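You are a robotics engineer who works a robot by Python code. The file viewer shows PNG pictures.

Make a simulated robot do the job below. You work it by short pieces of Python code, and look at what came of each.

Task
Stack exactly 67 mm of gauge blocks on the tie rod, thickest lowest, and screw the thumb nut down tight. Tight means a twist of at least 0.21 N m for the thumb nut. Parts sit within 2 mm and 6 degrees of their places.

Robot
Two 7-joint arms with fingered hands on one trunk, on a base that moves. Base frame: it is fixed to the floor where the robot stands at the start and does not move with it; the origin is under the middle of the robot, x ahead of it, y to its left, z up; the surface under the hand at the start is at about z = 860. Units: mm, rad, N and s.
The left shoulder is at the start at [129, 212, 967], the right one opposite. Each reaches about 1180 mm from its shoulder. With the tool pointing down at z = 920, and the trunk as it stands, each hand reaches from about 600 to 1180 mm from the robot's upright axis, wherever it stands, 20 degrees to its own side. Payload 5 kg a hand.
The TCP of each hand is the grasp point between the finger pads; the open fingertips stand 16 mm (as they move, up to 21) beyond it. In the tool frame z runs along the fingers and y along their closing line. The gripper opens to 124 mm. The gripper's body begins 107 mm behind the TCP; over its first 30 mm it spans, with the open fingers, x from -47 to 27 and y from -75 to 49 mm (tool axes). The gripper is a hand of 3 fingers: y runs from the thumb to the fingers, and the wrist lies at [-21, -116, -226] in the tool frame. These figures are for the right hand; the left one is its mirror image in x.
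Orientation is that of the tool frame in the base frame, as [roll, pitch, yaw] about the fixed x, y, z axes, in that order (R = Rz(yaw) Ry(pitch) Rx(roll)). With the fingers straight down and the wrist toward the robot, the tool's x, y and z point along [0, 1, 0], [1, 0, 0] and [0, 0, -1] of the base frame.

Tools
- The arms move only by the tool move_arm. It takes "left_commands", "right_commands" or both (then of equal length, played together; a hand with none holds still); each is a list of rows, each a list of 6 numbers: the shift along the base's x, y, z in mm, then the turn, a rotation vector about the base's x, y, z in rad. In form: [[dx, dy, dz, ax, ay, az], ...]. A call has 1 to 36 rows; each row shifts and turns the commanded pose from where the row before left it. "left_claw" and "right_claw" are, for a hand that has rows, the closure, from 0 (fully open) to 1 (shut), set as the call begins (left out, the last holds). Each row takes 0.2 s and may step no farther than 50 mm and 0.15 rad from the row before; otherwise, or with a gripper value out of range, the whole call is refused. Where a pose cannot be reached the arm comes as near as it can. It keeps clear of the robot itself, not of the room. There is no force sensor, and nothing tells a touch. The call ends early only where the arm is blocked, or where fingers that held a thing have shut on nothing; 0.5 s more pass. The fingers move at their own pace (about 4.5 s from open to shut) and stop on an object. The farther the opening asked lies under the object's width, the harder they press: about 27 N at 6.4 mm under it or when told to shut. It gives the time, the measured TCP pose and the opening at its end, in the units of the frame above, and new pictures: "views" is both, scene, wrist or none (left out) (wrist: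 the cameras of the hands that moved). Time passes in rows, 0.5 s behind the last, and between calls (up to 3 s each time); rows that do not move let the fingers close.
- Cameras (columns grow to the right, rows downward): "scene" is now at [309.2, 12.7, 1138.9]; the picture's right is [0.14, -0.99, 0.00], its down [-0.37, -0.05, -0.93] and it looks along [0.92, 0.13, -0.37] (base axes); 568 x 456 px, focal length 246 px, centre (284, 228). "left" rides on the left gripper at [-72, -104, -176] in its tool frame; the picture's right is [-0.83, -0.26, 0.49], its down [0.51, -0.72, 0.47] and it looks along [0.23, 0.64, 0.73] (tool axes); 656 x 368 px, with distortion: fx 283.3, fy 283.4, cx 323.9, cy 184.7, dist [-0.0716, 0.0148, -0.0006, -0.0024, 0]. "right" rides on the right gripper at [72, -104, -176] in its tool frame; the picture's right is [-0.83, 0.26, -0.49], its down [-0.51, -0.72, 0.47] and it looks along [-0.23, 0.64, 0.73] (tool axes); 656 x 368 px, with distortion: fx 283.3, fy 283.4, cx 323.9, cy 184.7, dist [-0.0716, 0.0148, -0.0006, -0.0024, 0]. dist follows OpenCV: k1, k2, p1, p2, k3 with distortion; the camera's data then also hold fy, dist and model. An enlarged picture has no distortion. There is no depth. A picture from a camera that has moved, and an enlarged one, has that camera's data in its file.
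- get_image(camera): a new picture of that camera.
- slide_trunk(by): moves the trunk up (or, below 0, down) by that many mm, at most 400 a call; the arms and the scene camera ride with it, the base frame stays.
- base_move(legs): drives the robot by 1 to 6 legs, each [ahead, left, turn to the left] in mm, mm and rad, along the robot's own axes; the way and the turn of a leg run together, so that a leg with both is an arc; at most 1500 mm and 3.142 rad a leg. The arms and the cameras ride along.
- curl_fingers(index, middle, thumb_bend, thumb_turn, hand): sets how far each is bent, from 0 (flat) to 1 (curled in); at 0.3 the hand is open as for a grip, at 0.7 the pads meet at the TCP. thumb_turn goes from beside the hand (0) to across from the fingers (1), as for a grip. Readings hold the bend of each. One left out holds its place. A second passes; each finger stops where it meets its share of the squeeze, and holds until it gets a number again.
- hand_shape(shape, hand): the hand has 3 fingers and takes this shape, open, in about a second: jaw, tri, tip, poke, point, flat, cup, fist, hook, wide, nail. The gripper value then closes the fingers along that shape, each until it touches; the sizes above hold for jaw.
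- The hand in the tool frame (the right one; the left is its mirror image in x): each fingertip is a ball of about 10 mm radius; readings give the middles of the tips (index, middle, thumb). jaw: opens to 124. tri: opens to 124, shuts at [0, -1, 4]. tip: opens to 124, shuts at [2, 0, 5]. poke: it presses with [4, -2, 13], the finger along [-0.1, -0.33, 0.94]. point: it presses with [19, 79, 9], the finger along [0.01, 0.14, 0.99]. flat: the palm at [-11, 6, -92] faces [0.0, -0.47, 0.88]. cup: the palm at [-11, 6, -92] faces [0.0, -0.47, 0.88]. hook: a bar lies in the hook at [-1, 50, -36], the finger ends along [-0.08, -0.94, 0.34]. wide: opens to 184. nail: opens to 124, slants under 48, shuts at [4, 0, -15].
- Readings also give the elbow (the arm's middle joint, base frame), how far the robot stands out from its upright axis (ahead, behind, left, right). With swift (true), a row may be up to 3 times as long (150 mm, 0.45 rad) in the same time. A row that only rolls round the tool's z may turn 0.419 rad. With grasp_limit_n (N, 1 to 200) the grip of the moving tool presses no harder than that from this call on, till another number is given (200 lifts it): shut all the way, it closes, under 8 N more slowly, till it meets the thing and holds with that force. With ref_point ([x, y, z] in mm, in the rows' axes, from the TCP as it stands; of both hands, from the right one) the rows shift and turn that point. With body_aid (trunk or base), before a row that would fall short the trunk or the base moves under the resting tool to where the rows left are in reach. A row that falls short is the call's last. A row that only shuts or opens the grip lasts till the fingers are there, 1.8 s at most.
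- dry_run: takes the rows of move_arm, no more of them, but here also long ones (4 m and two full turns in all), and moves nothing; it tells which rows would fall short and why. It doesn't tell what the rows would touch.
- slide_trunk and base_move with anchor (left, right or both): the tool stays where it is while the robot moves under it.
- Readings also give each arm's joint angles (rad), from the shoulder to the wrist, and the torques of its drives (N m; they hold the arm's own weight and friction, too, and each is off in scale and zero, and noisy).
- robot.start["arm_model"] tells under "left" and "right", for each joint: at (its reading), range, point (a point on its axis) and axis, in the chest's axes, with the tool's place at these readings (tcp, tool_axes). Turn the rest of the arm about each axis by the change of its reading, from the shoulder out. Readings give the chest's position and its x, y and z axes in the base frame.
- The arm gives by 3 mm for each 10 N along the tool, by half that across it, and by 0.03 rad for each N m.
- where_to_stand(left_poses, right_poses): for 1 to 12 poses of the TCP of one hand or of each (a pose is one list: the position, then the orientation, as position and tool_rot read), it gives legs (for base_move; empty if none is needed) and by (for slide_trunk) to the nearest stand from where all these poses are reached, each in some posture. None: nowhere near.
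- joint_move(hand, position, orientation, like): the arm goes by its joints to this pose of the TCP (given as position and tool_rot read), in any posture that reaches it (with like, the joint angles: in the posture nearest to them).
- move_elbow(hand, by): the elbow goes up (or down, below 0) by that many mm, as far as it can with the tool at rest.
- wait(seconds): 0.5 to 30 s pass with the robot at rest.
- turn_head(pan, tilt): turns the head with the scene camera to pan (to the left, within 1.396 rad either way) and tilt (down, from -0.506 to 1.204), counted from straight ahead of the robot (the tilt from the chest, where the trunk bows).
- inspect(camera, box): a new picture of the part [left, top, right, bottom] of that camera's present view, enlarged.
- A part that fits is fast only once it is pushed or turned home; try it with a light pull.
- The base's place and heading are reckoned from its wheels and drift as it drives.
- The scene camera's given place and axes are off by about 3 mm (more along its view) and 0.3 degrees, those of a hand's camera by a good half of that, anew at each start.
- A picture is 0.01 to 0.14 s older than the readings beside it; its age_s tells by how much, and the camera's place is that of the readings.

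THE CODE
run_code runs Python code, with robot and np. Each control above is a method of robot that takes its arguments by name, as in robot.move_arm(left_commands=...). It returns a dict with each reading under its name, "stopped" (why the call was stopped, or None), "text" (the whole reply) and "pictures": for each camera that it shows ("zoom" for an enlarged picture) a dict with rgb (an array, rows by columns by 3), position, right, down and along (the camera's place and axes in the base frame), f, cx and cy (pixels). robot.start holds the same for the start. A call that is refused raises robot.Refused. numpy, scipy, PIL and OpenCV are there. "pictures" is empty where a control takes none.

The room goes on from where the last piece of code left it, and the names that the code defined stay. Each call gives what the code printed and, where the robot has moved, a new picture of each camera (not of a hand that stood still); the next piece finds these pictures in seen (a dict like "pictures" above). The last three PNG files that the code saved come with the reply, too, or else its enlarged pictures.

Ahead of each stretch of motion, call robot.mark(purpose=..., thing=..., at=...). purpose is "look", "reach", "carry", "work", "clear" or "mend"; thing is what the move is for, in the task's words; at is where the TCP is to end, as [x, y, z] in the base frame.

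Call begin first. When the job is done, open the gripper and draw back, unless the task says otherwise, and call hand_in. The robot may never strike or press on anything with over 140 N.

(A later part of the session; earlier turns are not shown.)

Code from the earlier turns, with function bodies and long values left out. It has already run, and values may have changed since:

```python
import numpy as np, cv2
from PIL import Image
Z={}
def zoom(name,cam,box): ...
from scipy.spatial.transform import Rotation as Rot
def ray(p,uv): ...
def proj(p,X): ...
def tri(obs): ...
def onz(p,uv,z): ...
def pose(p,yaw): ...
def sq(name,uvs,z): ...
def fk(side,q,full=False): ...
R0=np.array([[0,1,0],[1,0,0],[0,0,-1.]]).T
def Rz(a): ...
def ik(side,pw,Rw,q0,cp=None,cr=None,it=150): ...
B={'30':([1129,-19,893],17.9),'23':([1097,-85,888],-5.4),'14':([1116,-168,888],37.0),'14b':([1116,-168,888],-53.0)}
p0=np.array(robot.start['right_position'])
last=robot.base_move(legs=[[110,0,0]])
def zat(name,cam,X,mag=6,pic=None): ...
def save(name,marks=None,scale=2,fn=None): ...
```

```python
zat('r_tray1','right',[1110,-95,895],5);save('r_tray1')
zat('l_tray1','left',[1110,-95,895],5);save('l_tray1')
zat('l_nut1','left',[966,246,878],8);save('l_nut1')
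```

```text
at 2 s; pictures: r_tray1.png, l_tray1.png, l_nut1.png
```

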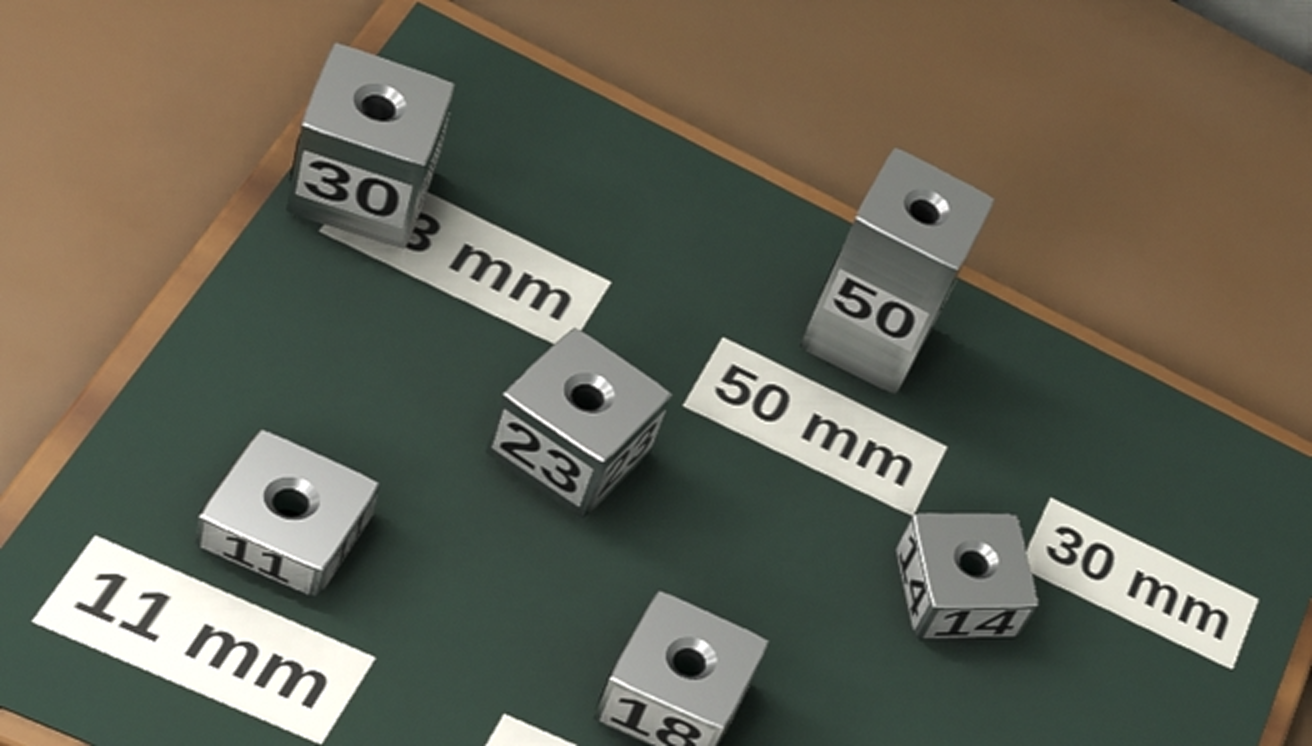

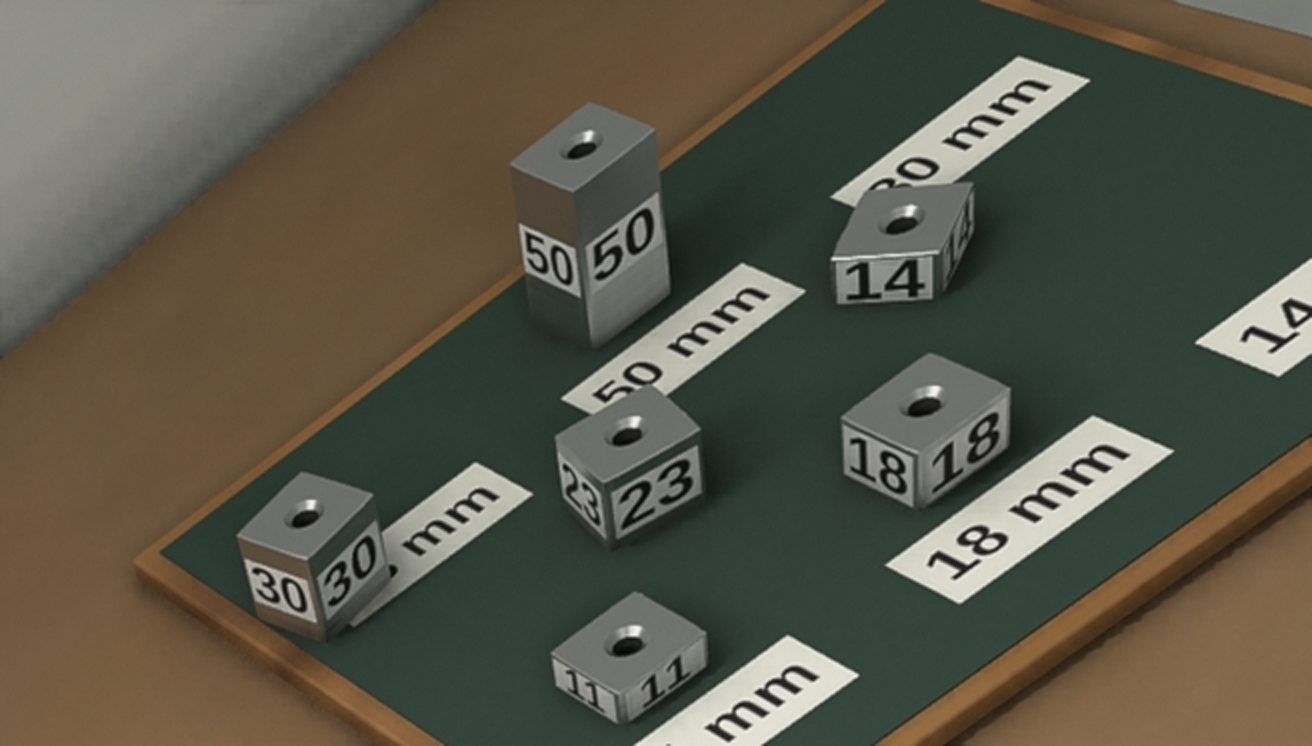

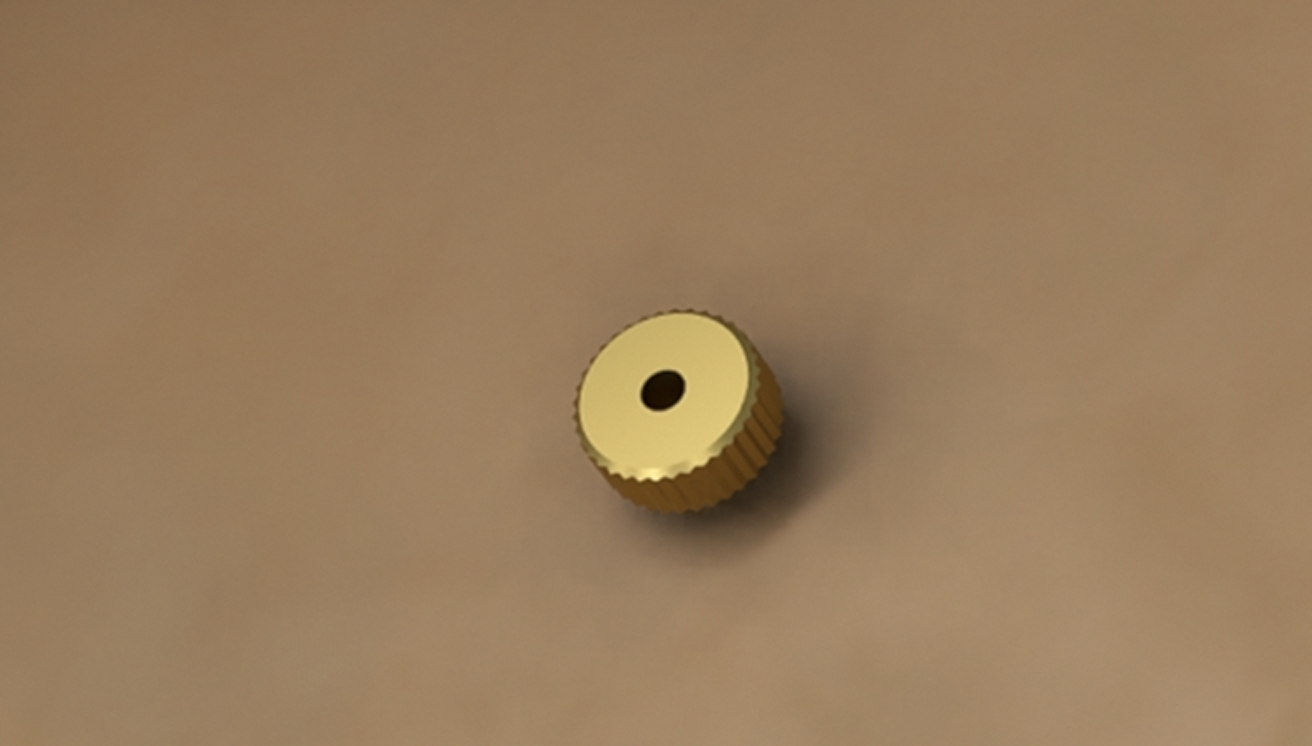

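```python
h=lambda *a:(a[0]/2,a[1]/2)
pts1={'b30':[('s_tray1',h(272,385)),('r_tray1',h(380,102)),('l_tray1',h(305,514))],
'b23':[('s_tray1',h(558,466)),('r_tray1',h(589,392)),('l_tray1',h(627,431))],
'b14':[('s_tray1',h(902,489)),('r_tray1',h(976,559)),('l_tray1',h(901,219))],
'b18':[('s_tray1',h(792,560)),('r_tray1',h(691,657)),('l_tray1',h(923,401))],
'b11':[('s_tray1',h(430,585)),('r_tray1',h(291,498)),('l_tray1',h(626,640))],
'b50':[('s_tray1',h(681,279)),('r_tray1',h(926,207)),('l_tray1',h(581,145))],
'rodtop':[('s_rod1',h(597,198)),('l_rod1',h(645,205))],
'plFL':[('s_rod1',h(485,718)),('l_rod1',h(656,577))],
'plFR':[('s_rod1',h(707,715)),('l_rod1',h(830,455))],
'plBL':[('s_rod1',h(484,604)),('l_rod1',h(502,453))],
}
for k,o in pts1.items():
    X,e=tri(o);print(k,X,e,' RL:',tri(o[1:]) if len(o)>2 else '')
print('30',sq('r_tray1',[h(336,43),h(455,83),h(424,166),h(302,124)],903))
print('23',sq('r_tray1',[h(577,328),h(672,396),h(602,462),h(503,394)],896))
print('14',sq('r_tray1',[h(914,513),h(1019,513),h(1039,607),h(931,608)],887))
print('30',sq('l_tray1',[h(303,471),h(374,493),h(308,558),h(236,535)],903))
print('23',sq('l_tray1',[h(650,384),h(702,428),h(605,482),h(554,435)],896))
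print('14',sq('l_tray1',[h(869,186),h(975,182),h(938,255),h(830,259)],887))
```

```text
b30 [1129.31  -20.6   902.32] [3.98 1.78 2.35]  RL: (array([1129.89,  -18.47,  901.64]), array([0.19, 0.19]))
b23 [1096.91  -87.14  895.94] [4.19 1.96 2.43]  RL: (array([1097.36,  -84.94,  895.56]), array([0.39, 0.39]))
b14 [1115.98 -170.5   887.32] [4.95 2.34 2.99]  RL: (array([1116.4 , -167.92,  887.21]), array([0.87, 0.87]))
b18 [1056.59 -133.76  890.8 ] [4.6  2.37 2.48]  RL: (array([1056.67, -131.25,  891.19]), array([0.48, 0.48]))
b11 [1048.54  -54.46  883.57] [4.3  2.23 2.29]  RL: (array([1048.53,  -52.13,  883.89]), array([0.33, 0.33]))
b50 [1165.19 -122.28  923.23] [4.74 1.97 3.14]  RL: (array([1166.41, -119.99,  922.03]), array([0.89, 0.89]))
rodtop [819.48  53.44 968.99] [1.65 1.65]  RL: 
plFL [800.65  67.53 889.38] [1.45 1.45]  RL: 
plFR [805.68  33.93 889.55] [1.68 1.68]  RL: 
plBL [834.01  72.61 889.49] [1.71 1.71]  RL: 
30 (array([1128.23,  -19.24,  903.  ]), np.float64(16.612976082344645), array([23.18, 23.91, 23.29, 23.27]))
23 (array([1096.06,  -85.55,  896.  ]), np.float64(-6.787207625305904), array([23.32, 23.17, 23.23, 23.58]))
14 (array([1115.38, -168.37,  887.  ]), np.float64(36.4877980441754), array([23.84, 24.27, 24.19, 23.99]))
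30 (array([1128.66,  -17.81,  903.  ]), np.float64(17.399482685134206), array([23.15, 23.45, 23.69, 23.84]))
23 (array([1097.06,  -84.5 ,  896.  ]), np.float64(-5.432803146536836), array([22.98, 23.49, 24.02, 23.42]))
14 (array([1117.1, -168. ,  887. ]), np.float64(35.542706808902636), array([23.56, 24.39, 23.81, 24.96]))
at 2 s; pictures: none, as the robot has not moved
```

```python
def Rof(r): return Rot.from_euler('xyz',r).as_matrix()
CMD={s:[np.array(last[s+'_position'],float),Rof(last[s+'_tool_rot'])] for s in ['left','right']}
def RY(deg): return Rz(np.radians(deg))@R0
def yawof(R): return np.degrees(np.arctan2(R[1,1],R[0,1]))
def ease(n):
    t=np.linspace(0,1,n+1);return t*t*(3-2*t)
def path(side,wps,R=None,n=None,vmax=42,wmax=0.13,rspan=(0,1),lin=False):
    """smooth path through waypoints (corners rounded), returns list of (p,R)"""
    p0,Ra=CMD[side];R=Ra if R is None else R
    W=np.array([p0]+[np.array(w,float) for w in wps])
    for _ in range(4):
        if len(W)>2:
            Q=[W[0]]
            for i in range(len(W)-1):
                if i>0:Q.append(.75*W[i]+.25*W[i+1])
                if i<len(W)-2:Q.append(.25*W[i]+.75*W[i+1])
            Q.append(W[-1]);W=np.array(Q)
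    L=np.r_[0,np.cumsum(np.linalg.norm(np.diff(W,axis=0),axis=1)+1e-9)]
    rv=Rot.from_matrix(R@Ra.T).as_rotvec()
    if n is None: n=int(max(2,np.ceil(1.5*L[-1]/vmax),np.ceil(1.5*np.linalg.norm(rv)/wmax/(rspan[1]-rspan[0]))))
    out=[]
    for s in (np.linspace(0,1,n+1) if lin else ease(n))[1:]:
        p=np.array([np.interp(s*L[-1],L,W[:,k]) for k in range(3)])
        u=np.clip((s-rspan[0])/(rspan[1]-rspan[0]),0,1)
        out.append((p,Rot.from_rotvec(rv*u).as_matrix()@Ra))
    return out
def rows(side,pth):
    p,R=CMD[side];o=[]
    for q,S_ in pth:
        o.append([float(x) for x in np.r_[q-p,Rot.from_matrix(S_@R.T).as_rotvec()]]);p,R=q,S_
    return o
def rep(side):
    R=Rof(last[side+'_tool_rot'])
    print(side,'t',last['clock'],'pos',last[side+'_position'],'err',np.array(last[side+'_position'])-CMD[side][0],'rerr(deg)',np.degrees(Rot.from_matrix(R@CMD[side][1].T).as_rotvec()),'yaw %.1f'%yawof(R),'open',last[side+'_opening'])
    print('   tips',last[side+'_fingertips'],'q',last[side+'_joint angles'],'tau',last[side+'_joint torques'],'chest',last['chest position'])
def run(left=None,right=None,quiet=False,**kw):
    global last
    if left is not None and right is not None:
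        n=max(len(left),len(right));left=left+[left[-1]]*(n-len(left));right=right+[right[-1]]*(n-len(right))
    for s,p in(('left',left),('right',right)):
        if p is not None: kw[s+'_commands']=rows(s,p)
    last=robot.move_arm(**kw)
    for s,p in(('left',left),('right',right)):
        if p is not None:
            CMD[s]=[p[-1][0].copy(),p[-1][1].copy()]
            if not quiet: rep(s)
    if last['stopped']: print('STOPPED',last['stopped'])
    return last
def hold(side,n): return [(CMD[side][0].copy(),CMD[side][1].copy())]*n
B30=np.array([1128.7,-18.7,903.]);R30=RY(17.0)
tgt=B30+R30@[4,0,0];tgt[2]=945
pth=path('right',[tgt+[-20,-15,90],tgt],R30,rspan=(0,0.9))
print(len(pth),robot.dry_run(right_commands=rows('right',pth))['text'])
robot.mark(purpose='reach',thing='30 mm gauge block',at=[float(tgt[0]),float(tgt[1]),900])
run(right=pth,right_claw=0.58)
zat('r_30a','right',B30,3);save('r_30a',[B30])
zat('s_30a','scene',B30+[0,0,20],6);save('s_30a',[B30])
```

```text
17 every row is in reach
right fingertips at the last pose, as now bent (base frame): [[1193.0, 15.0, 941.0], [1202.0, -8.0, 940.0], [1059.0, -35.0, 943.0]]
right t 5.5 pos [1127.5, -13.6, 946.2] err [-0.03  1.27  1.2 ] rerr(deg) [ 0.14 -0.05  0.03] yaw 17.0 open 51.6
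   tips [[8.0, 35.4, 4.5], [-15.2, 35.2, 4.5], [0.9, -36.7, 4.8]] q [2.358, 0.309, -1.168, 1.089, -2.004, 1.377, -2.707] tau [54.37, 2.82, 14.09, 4.27, -0.41, -1.62, -0.19] chest [221.0, -0.6, 980.5]
at 6 s; pictures: scene, right, r_30a.png, s_30a.png
```

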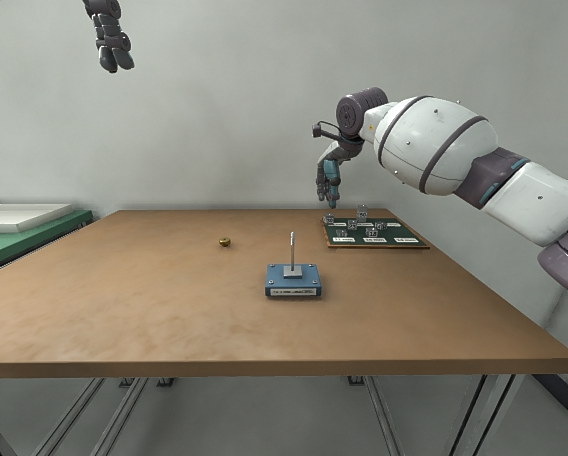

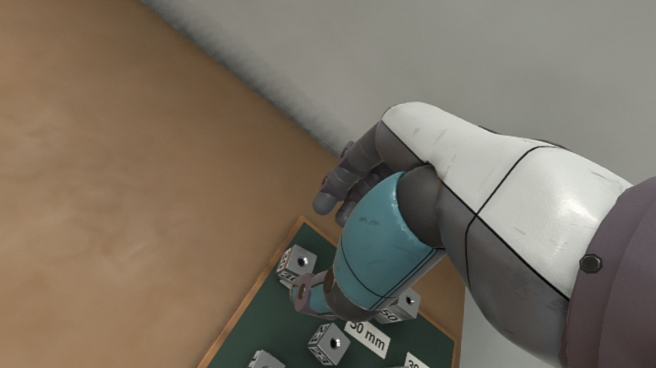

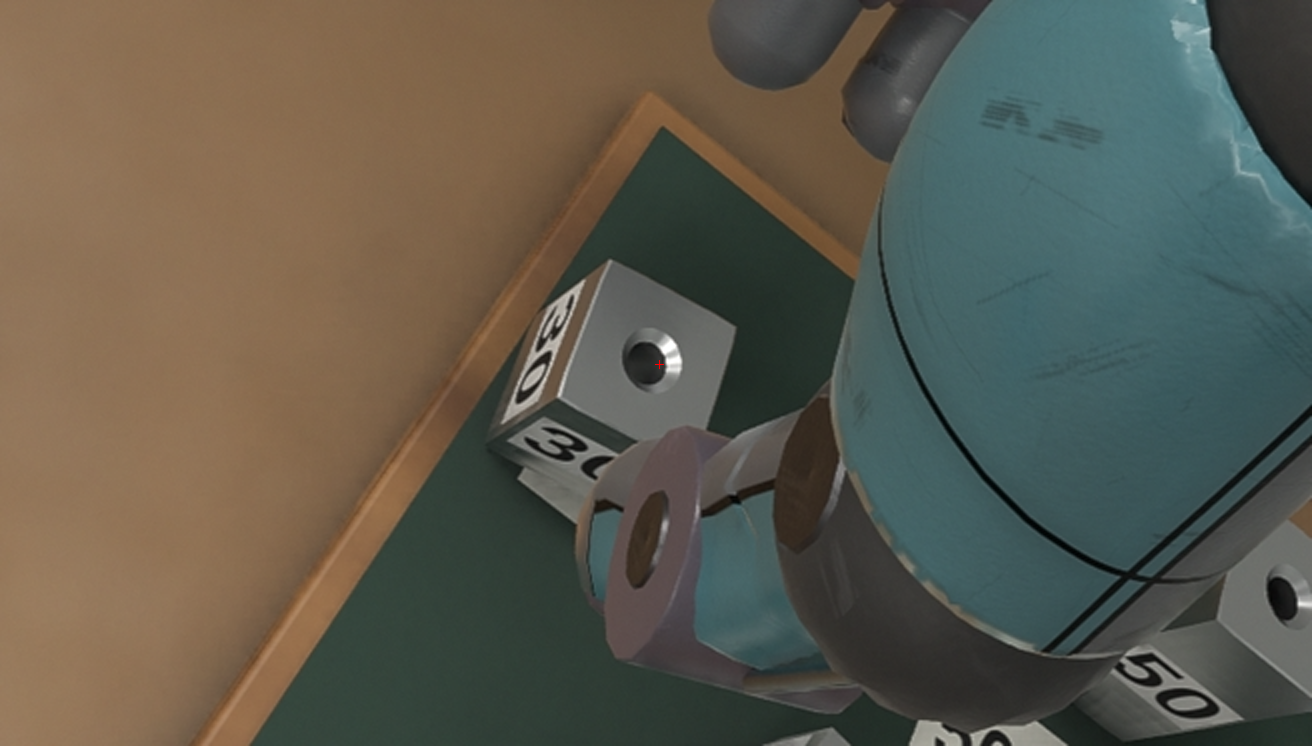

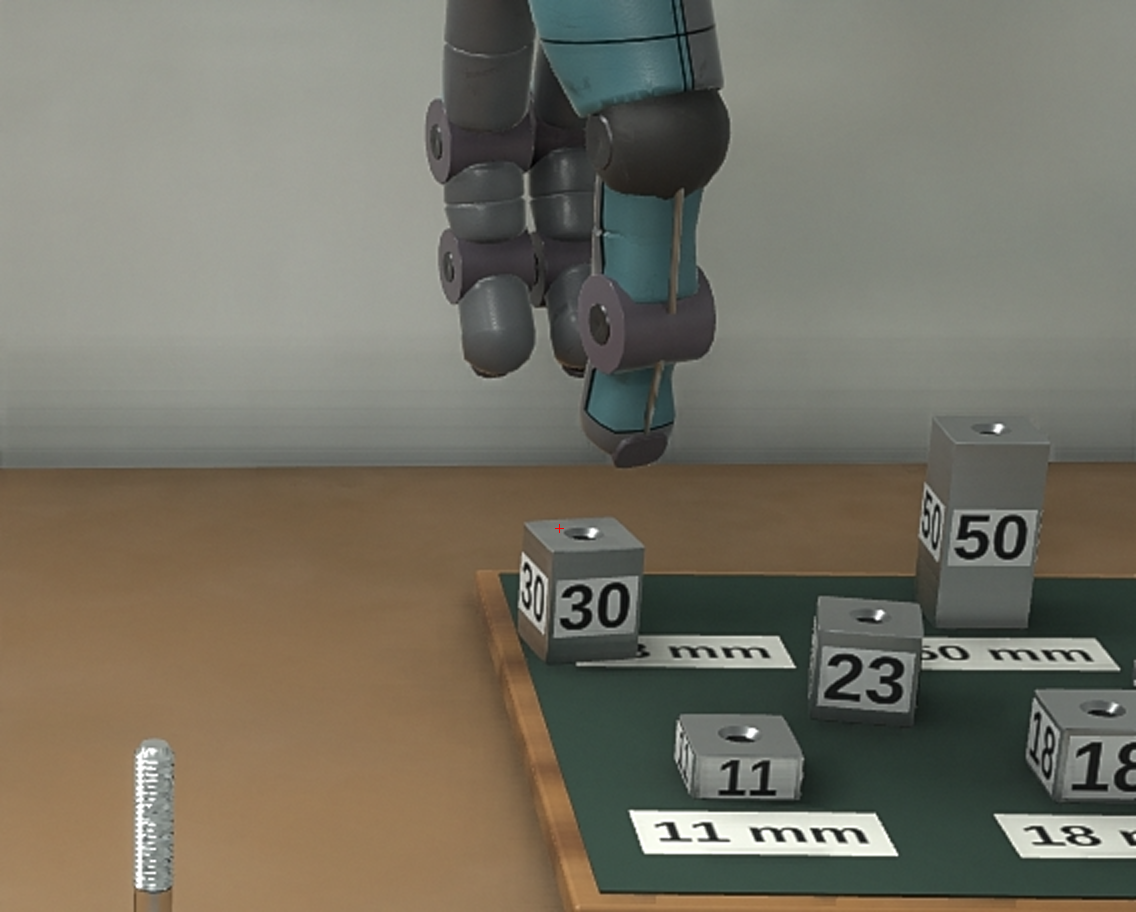

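```python
def tool(side,st=None):
    st=last if st is None else st
    return np.array(st[side+'_position'],float),Rof(st[side+'_tool_rot'])
def tipsw(side,st=None):
    st=last if st is None else st
    p,R=tool(side,st);return p+np.array(st[side+'_fingertips'])@R.T
p,R=tool('right')
c=Z['r_30a'];print('cam in tool',R.T@(c['position']-p),np.array([R.T@c[k] for k in('right','down','along')]).round(4).tolist())
X=onz('r_30a',h(652,359),903);print(X,R.T@(X-p))
C=np.array([onz('r_30a',h(*uv),903) for uv in [(558,397),(610,259),(737,327)]]);print(C,np.linalg.norm(np.diff(C,axis=0),axis=1),np.degrees(np.arctan2(*np.diff(C,axis=0)[:,1::-1].T)))
print(tri([('r_30a',h(652,359)),('r_tray1',h(380,102)),('l_tray1',h(305,514))]))
print('csk dia',np.linalg.norm(onz('r_30a',h(622,359),903)-onz('r_30a',h(682,359),903)),'hole',np.linalg.norm(onz('r_30a',h(626,363),901.5)-onz('r_30a',h(667,363),901.5)))
zat('r_f','right',tipsw('right')[0],5);save('r_f',tipsw('right'))
save('s_30a',tipsw('right'))
zat('l_30a','left',B30+[0,0,25],6);save('l_30a',np.vstack([tipsw('right'),B30]))
```

```text
cam in tool [  71.52 -104.36 -177.52] [[-0.8297, 0.2625, -0.4927], [-0.5074, -0.7223, 0.4698], [-0.2325, 0.64, 0.7325]]
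[1128.56  -17.46  903.  ] [-4.09 -0.18 43.19]
[[1113.94   -9.89  903.  ]
 [1135.86   -3.09  903.  ]
 [1142.61  -25.1   903.  ]] [22.95 23.03] [ 17.24 -72.94]
(array([1129.72,  -18.22,  901.57]), array([0.56, 0.32, 0.38]))
csk dia 9.954547237018538 hole 6.813689103125777
at 6 s; pictures: r_f.png, s_30a.png, l_30a.png
```

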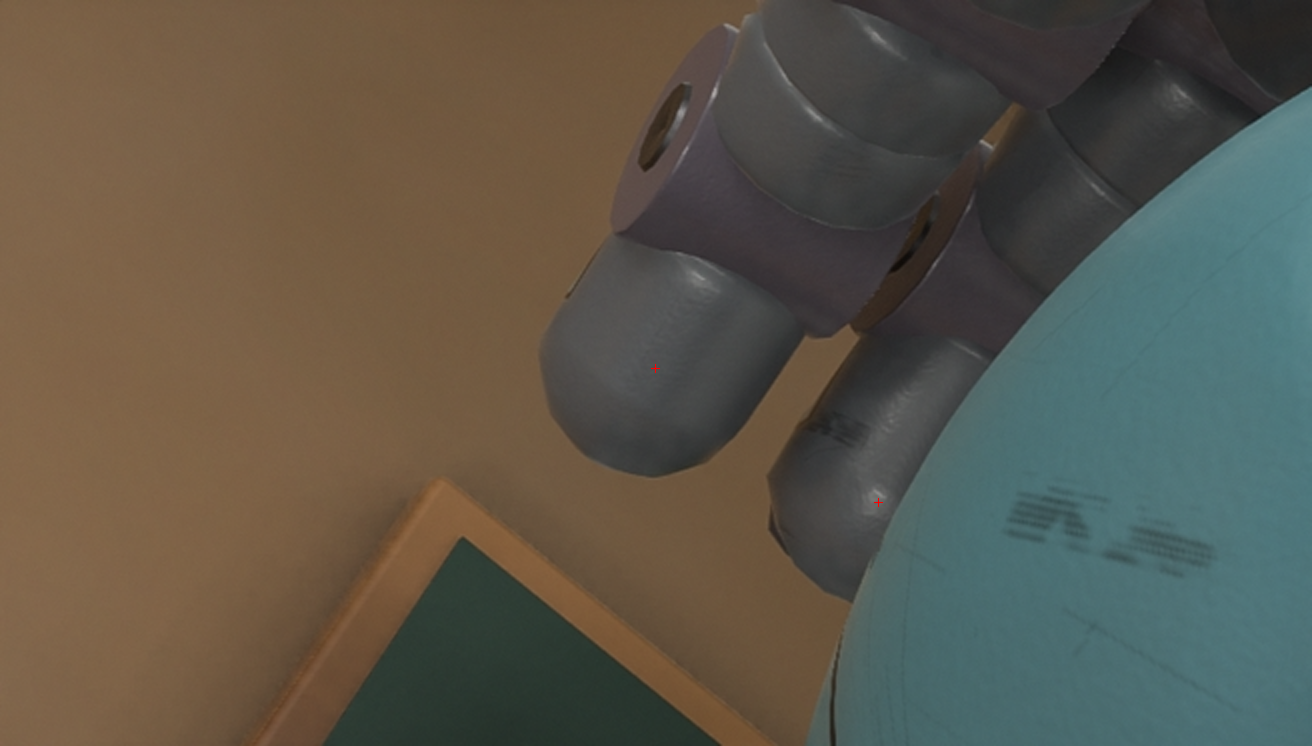

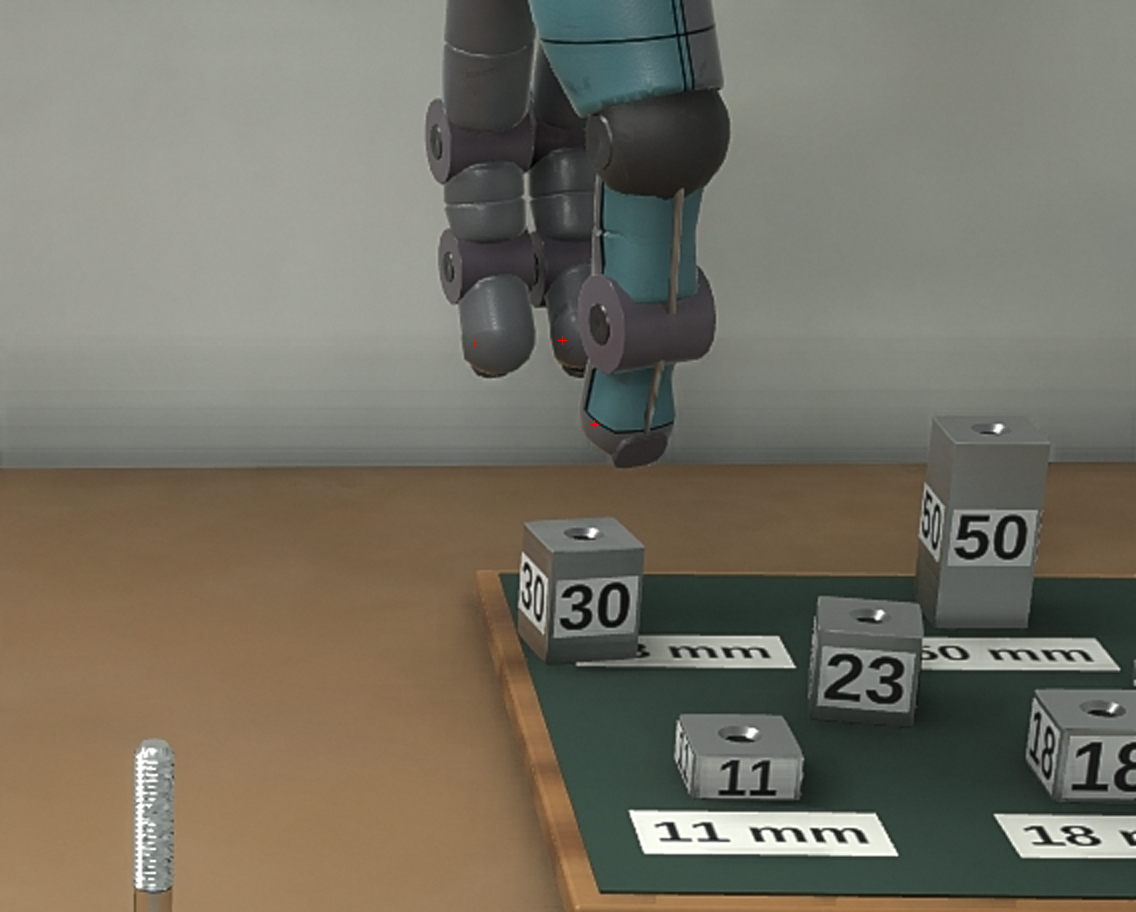

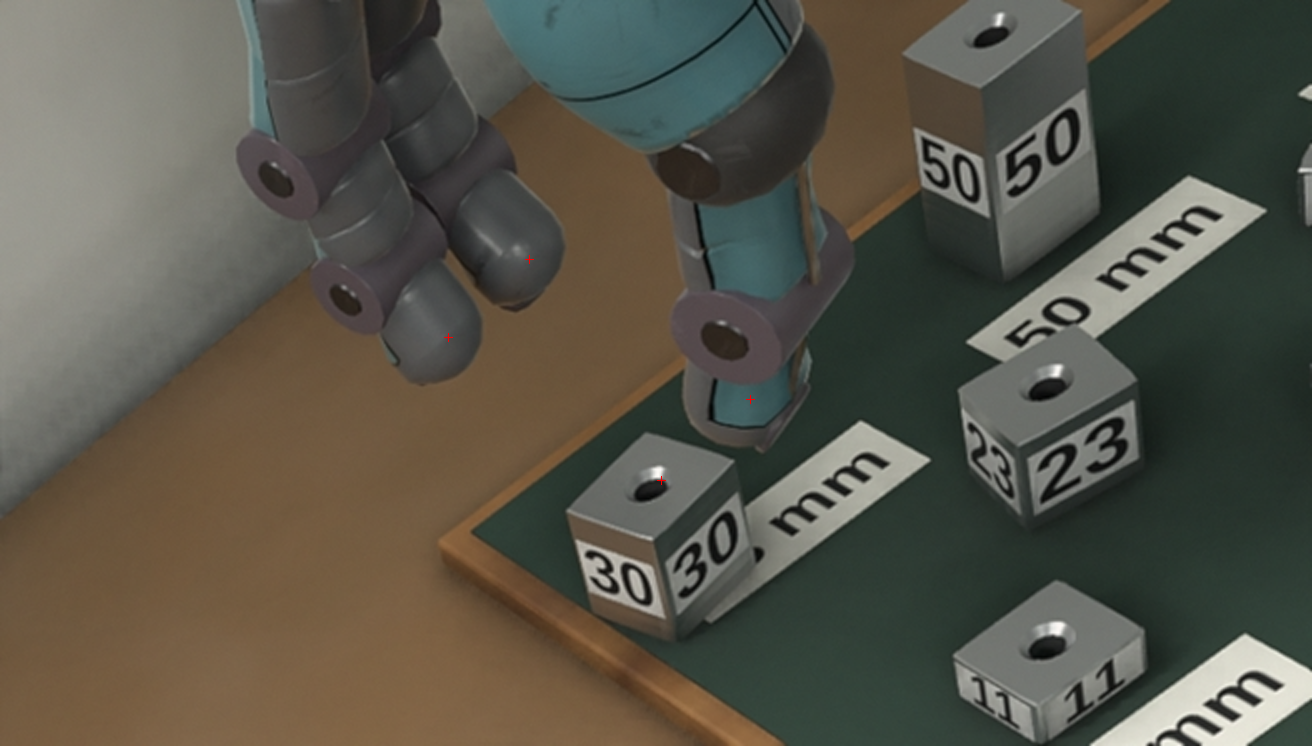

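```python
tgt=CMD['right'][0]+R30@[-1.4,0.5,47.5]
run(right=path('right',[tgt],n=5))
run(right=hold('right',1),right_claw=1.0,grasp_limit_n=15)
zat('r_30b','right',B30,5);save('r_30b',tipsw('right'))
zat('l_30b','left',B30,6);save('l_30b')
```

```text
right t 6.9 pos [1129.0, -16.3, 898.6] err [ 0.58 -0.23  1.1 ] rerr(deg) [ 0.14 -0.05  0.03] yaw 17.0 open 51.6
   tips [[8.0, 35.4, 4.5], [-15.2, 35.2, 4.5], [0.9, -36.7, 4.8]] q [2.293, 0.328, -1.169, 1.133, -2.042, 1.34, -2.688] tau [53.48, 1.86, 13.03, 4.23, -0.23, -1.6, -0.16] chest [220.9, -0.5, 980.3]
right t 9.2 pos [1129.0, -16.4, 898.6] err [ 0.58 -0.33  1.1 ] rerr(deg) [ 0.06 -0.02 -0.03] yaw 17.0 open 0.0
   tips [[8.3, 6.3, 6.5], [-15.1, 5.3, 4.9], [0.4, -9.8, 3.8]] q [2.293, 0.328, -1.169, 1.133, -2.042, 1.342, -2.688] tau [54.16, 2.51, 14.62, 4.4, -0.28, -1.57, -0.4] chest [221.0, -0.6, 980.2]
at 9 s; pictures: scene, right, r_30b.png, l_30b.png
```

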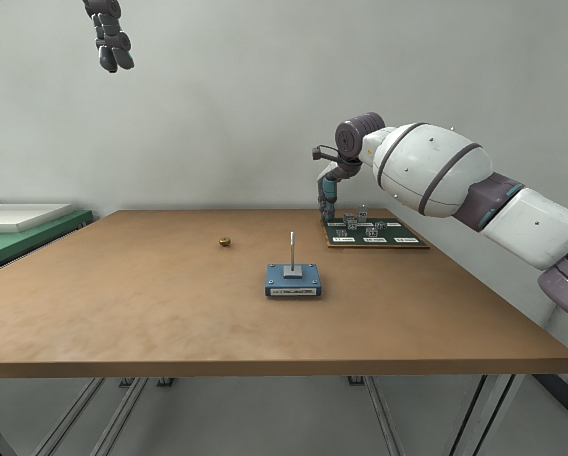

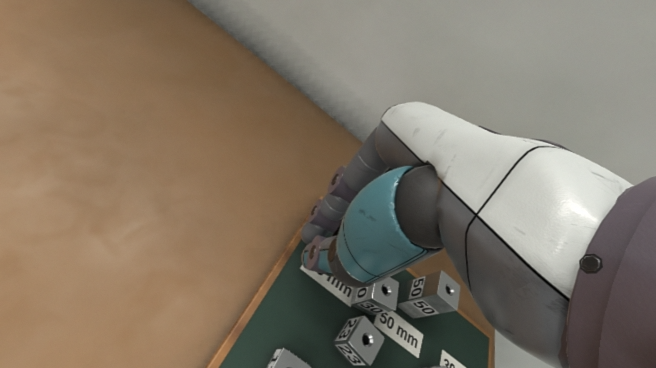

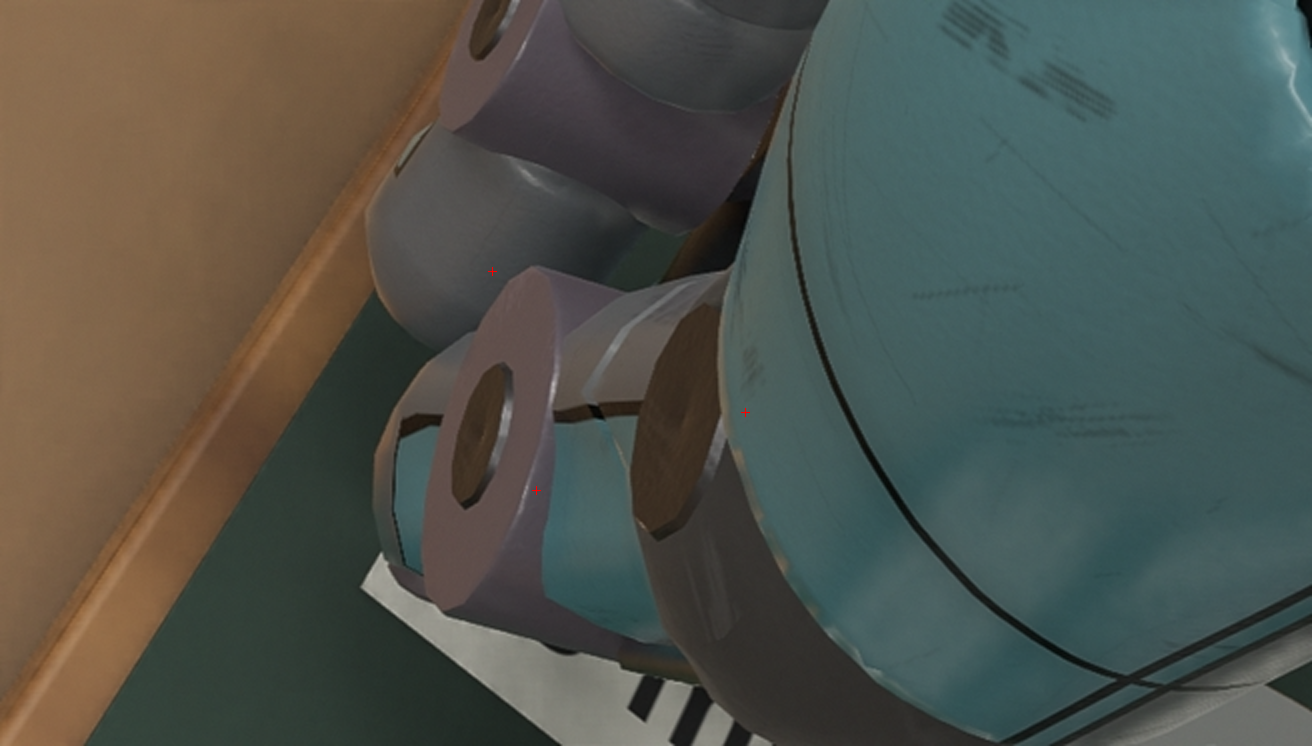

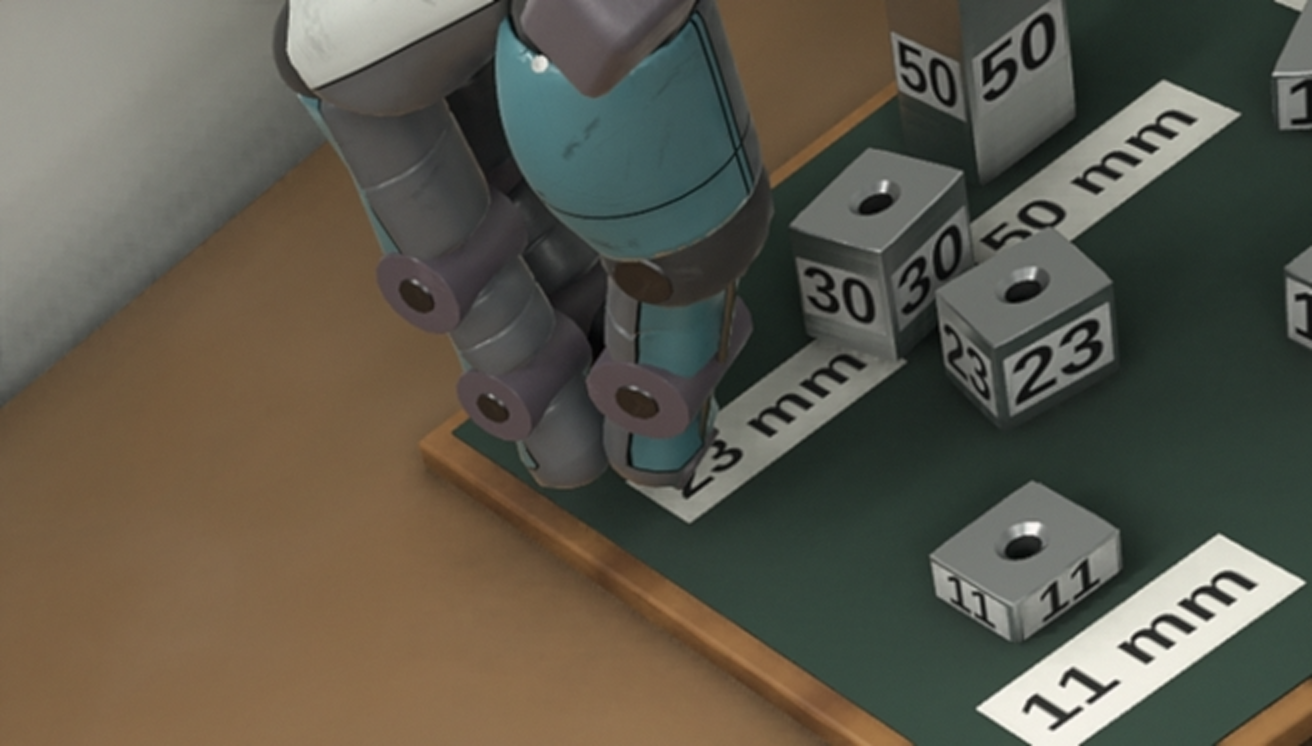

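```python
X=onz('l_30b',h(876,197),902);print(X)
zat('r_30c','right',[1130,-88,900],3.2);save('r_30c')
zat('s_30c','scene',[1130,-88,900],6);save('s_30c')
zat('l_30c','left',[1115,-100,900],5);save('l_30c')
print(last['text'])
```

```text
[1138.16  -77.17  902.  ]
clock: 9.2
left_position: [684.9, 274.2, 1221.2]
left_tool_rot: [-3.14, 0.0, 1.571]
left_opening: 123.8
left_shape: jaw
left_bend: [0.3, 0.3, 0.3, 0.97]
left_fingertips: [[-9.2, 70.6, 3.5], [16.4, 70.8, 5.8], [0.0, -71.9, 2.2]]
left_joint angles: [2.862, 0.99, -1.049, 1.913, 1.681, -2.009, 0.934]
left_joint torques: [21.67, -9.03, 10.46, -7.26, -0.95, 1.03, -0.15]
left_elbow: [472.8, 596.7, 1135.2]
right_position: [1129.0, -16.4, 898.6]
right_tool_rot: [3.141, -0.001, 1.867]
right_opening: 0.0
right_shape: jaw
right_bend: [0.7, 0.71, 0.7, 1.0]
right_fingertips: [[8.3, 6.3, 6.5], [-15.1, 5.3, 4.9], [0.4, -9.8, 3.8]]
right_joint angles: [2.293, 0.328, -1.169, 1.133, -2.042, 1.342, -2.688]
right_joint torques: [54.16, 2.51, 14.62, 4.4, -0.28, -1.57, -0.4]
right_elbow: [703.0, -334.1, 978.6]
right joints allow a turn about the tool's z of: [1.571, -0.175]
trunk travel left (down, up): [-162.0, 402.0]
robot x, y, heading: [109.4, 0.8, 0.002]
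stands out: [1084.0, 306.0, 687.0, 430.0]
chest position: [221.0, -0.6, 980.2]
chest axes: [[0.7421, 0.0003, -0.6703], [-0.0003, 1.0, 0.0], [0.6703, 0.0002, 0.7421]]
head pan, tilt: [0.138, 0.382]
at 9 s; pictures: r_30c.png, s_30c.png, l_30c.png
```

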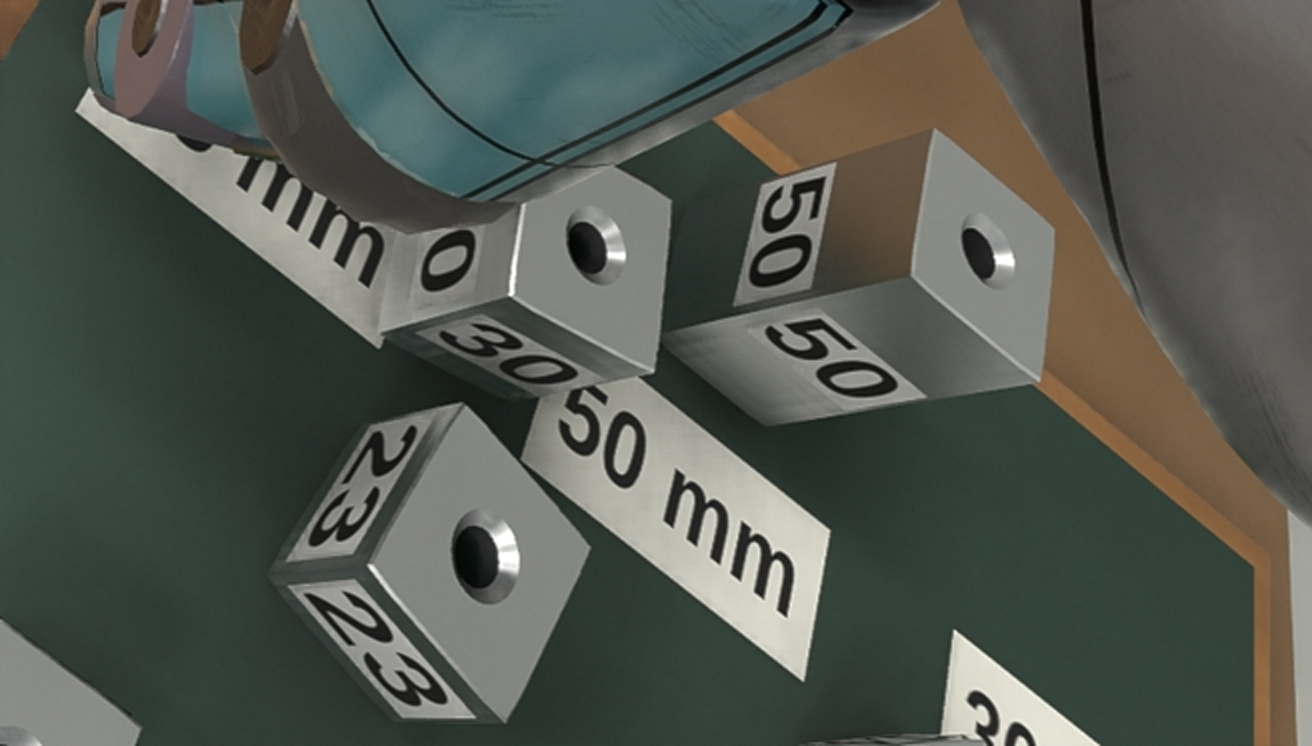

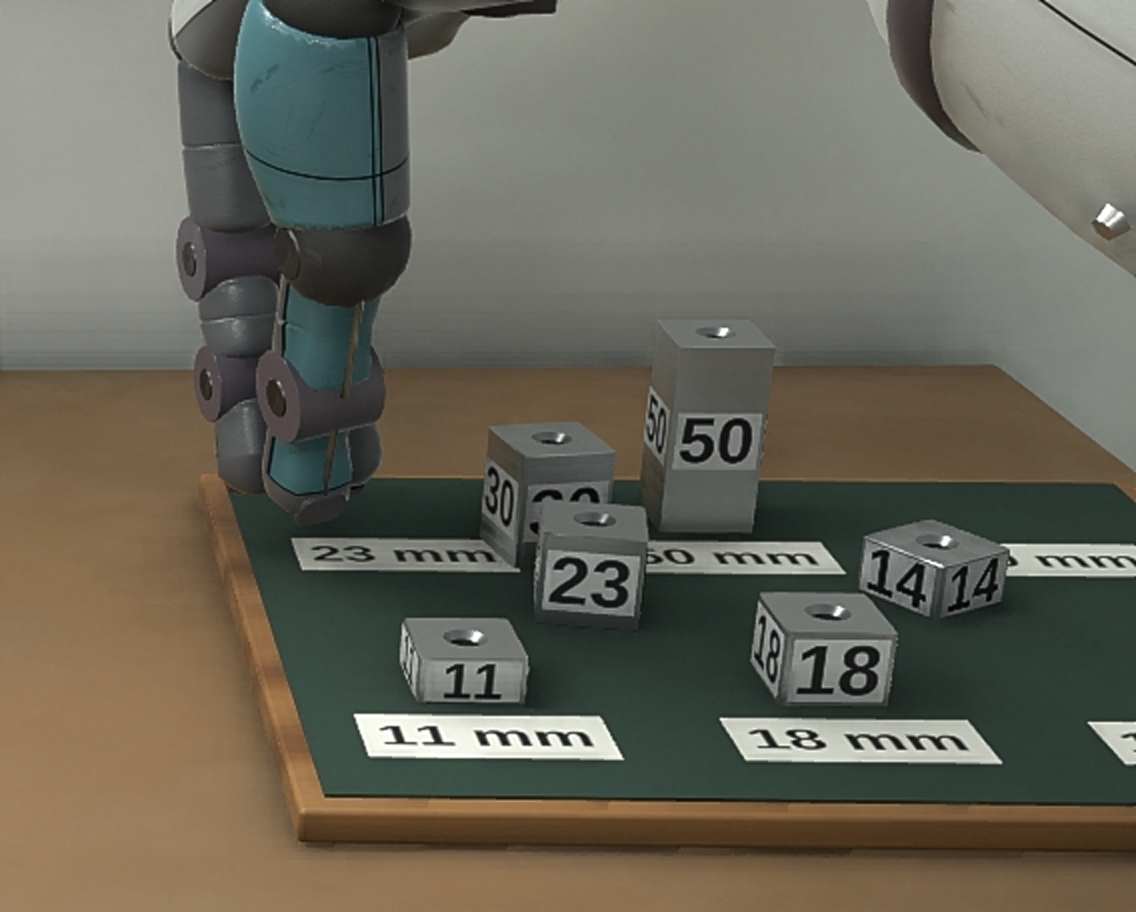

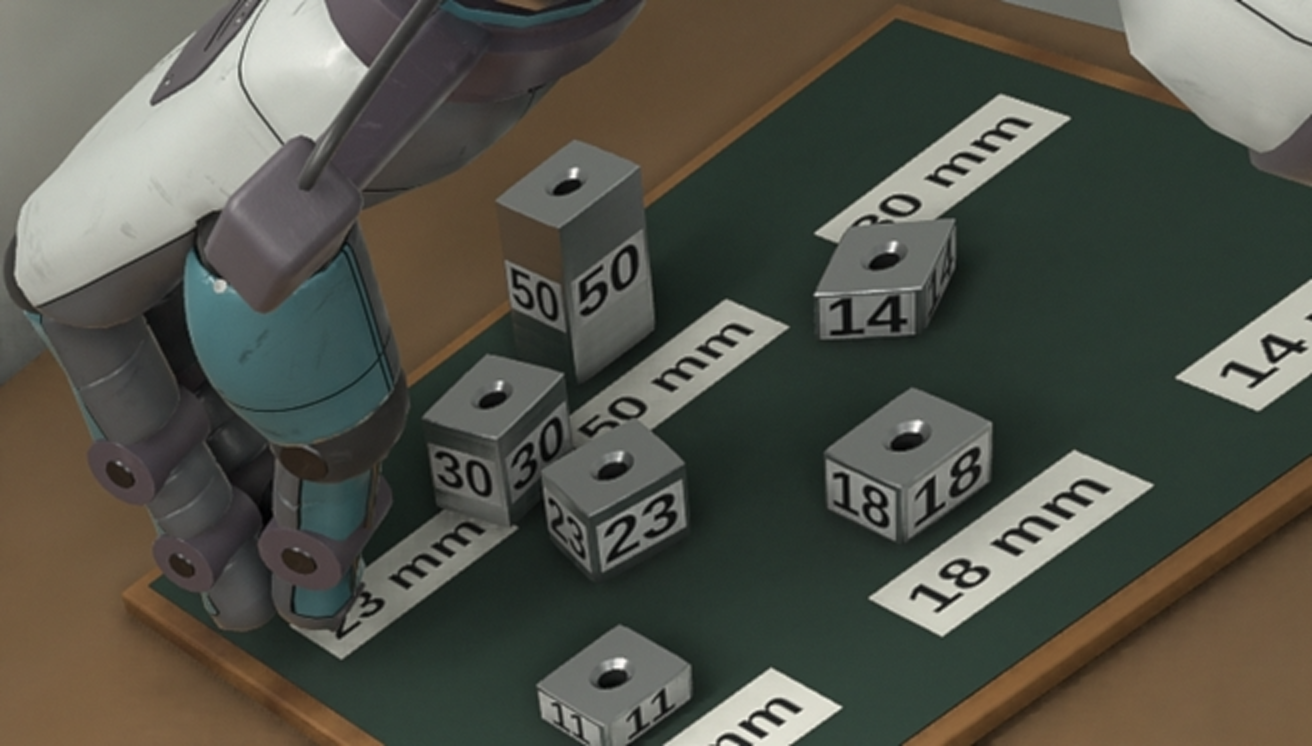

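```python
for k,o in {'30':[('r_30c',h(597,245)),('l_30c',h(493,394))],'23':[('r_30c',h(486,556)),('l_30c',h(612,464)),('r_tray1',h(589,392))],'50':[('r_30c',h(988,253)),('l_30c',h(566,181)),('r_tray1',h(926,207))]}.items(): print(k,tri(o))
def corners(name,uvs,z):
    C=np.array([onz(name,h(*uv),z) for uv in uvs]);d=np.diff(C,axis=0)
    print(C[:,:2].round(1).tolist(),np.linalg.norm(d,axis=1),(np.degrees(np.arctan2(d[:,1],d[:,0]))+45)%90-45);return C
C30=corners('r_30c',[(511,295),(655,373),(673,202)],902)
C23=corners('r_30c',[(369,566),(503,722),(591,547),(464,402),(369,566)],895)
C50=corners('r_30c',[(912,277),(1039,383),(1056,231),(934,128),(912,277)],922)
C30l=corners('l_30b',[(790,226),(883,251),(964,171),(871,148),(790,226)],902)
print(onz('r_30c',h(597,245),902),onz('r_30c',h(486,556),895),onz('r_30c',h(988,253),922))
print('bottoms',onz('r_30c',h(380,333),872),onz('r_30c',h(270,578),872),onz('r_30c',h(661,333),872))
```

```text
30 (array([1135.64,  -75.44,  904.04]), array([0.5, 0.5]))
23 (array([1099.85,  -84.24,  893.31]), array([0.65, 1.28, 1.17]))
50 (array([1168.93, -119.49,  919.59]), array([0.8 , 1.93, 1.22]))
[[1122.5, -68.1], [1128.9, -90.1], [1150.8, -83.7]] [22.88 22.8 ] [16.21 16.19]
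[[1088.5, -69.9], [1086.1, -92.1], [1109.1, -94.8], [1111.5, -72.0], [1088.5, -69.9]] [22.4  23.23 22.84 23.09] [-6.19 -6.52 -5.83 -5.42]
[[1152.7, -106.1], [1154.8, -128.5], [1177.7, -126.6], [1175.4, -103.5], [1152.7, -106.1]] [22.49 22.96 23.19 22.9 ] [5.48 4.81 5.64 6.56]
[[1145.3, -62.3], [1123.0, -69.3], [1130.1, -91.4], [1152.0, -84.6], [1145.3, -62.3]] [23.45 23.23 23.02 23.33] [17.54 17.78 17.3  16.71]
[1136.95  -76.03  902.  ] [1098.97  -82.52  895.  ] [1165.36 -116.54  922.  ]
bottoms [1123.29  -68.84  872.  ] [1088.95  -70.64  872.  ] [1155.57 -108.27  872.  ]
at 9 s; pictures: none, as the robot has not moved
```

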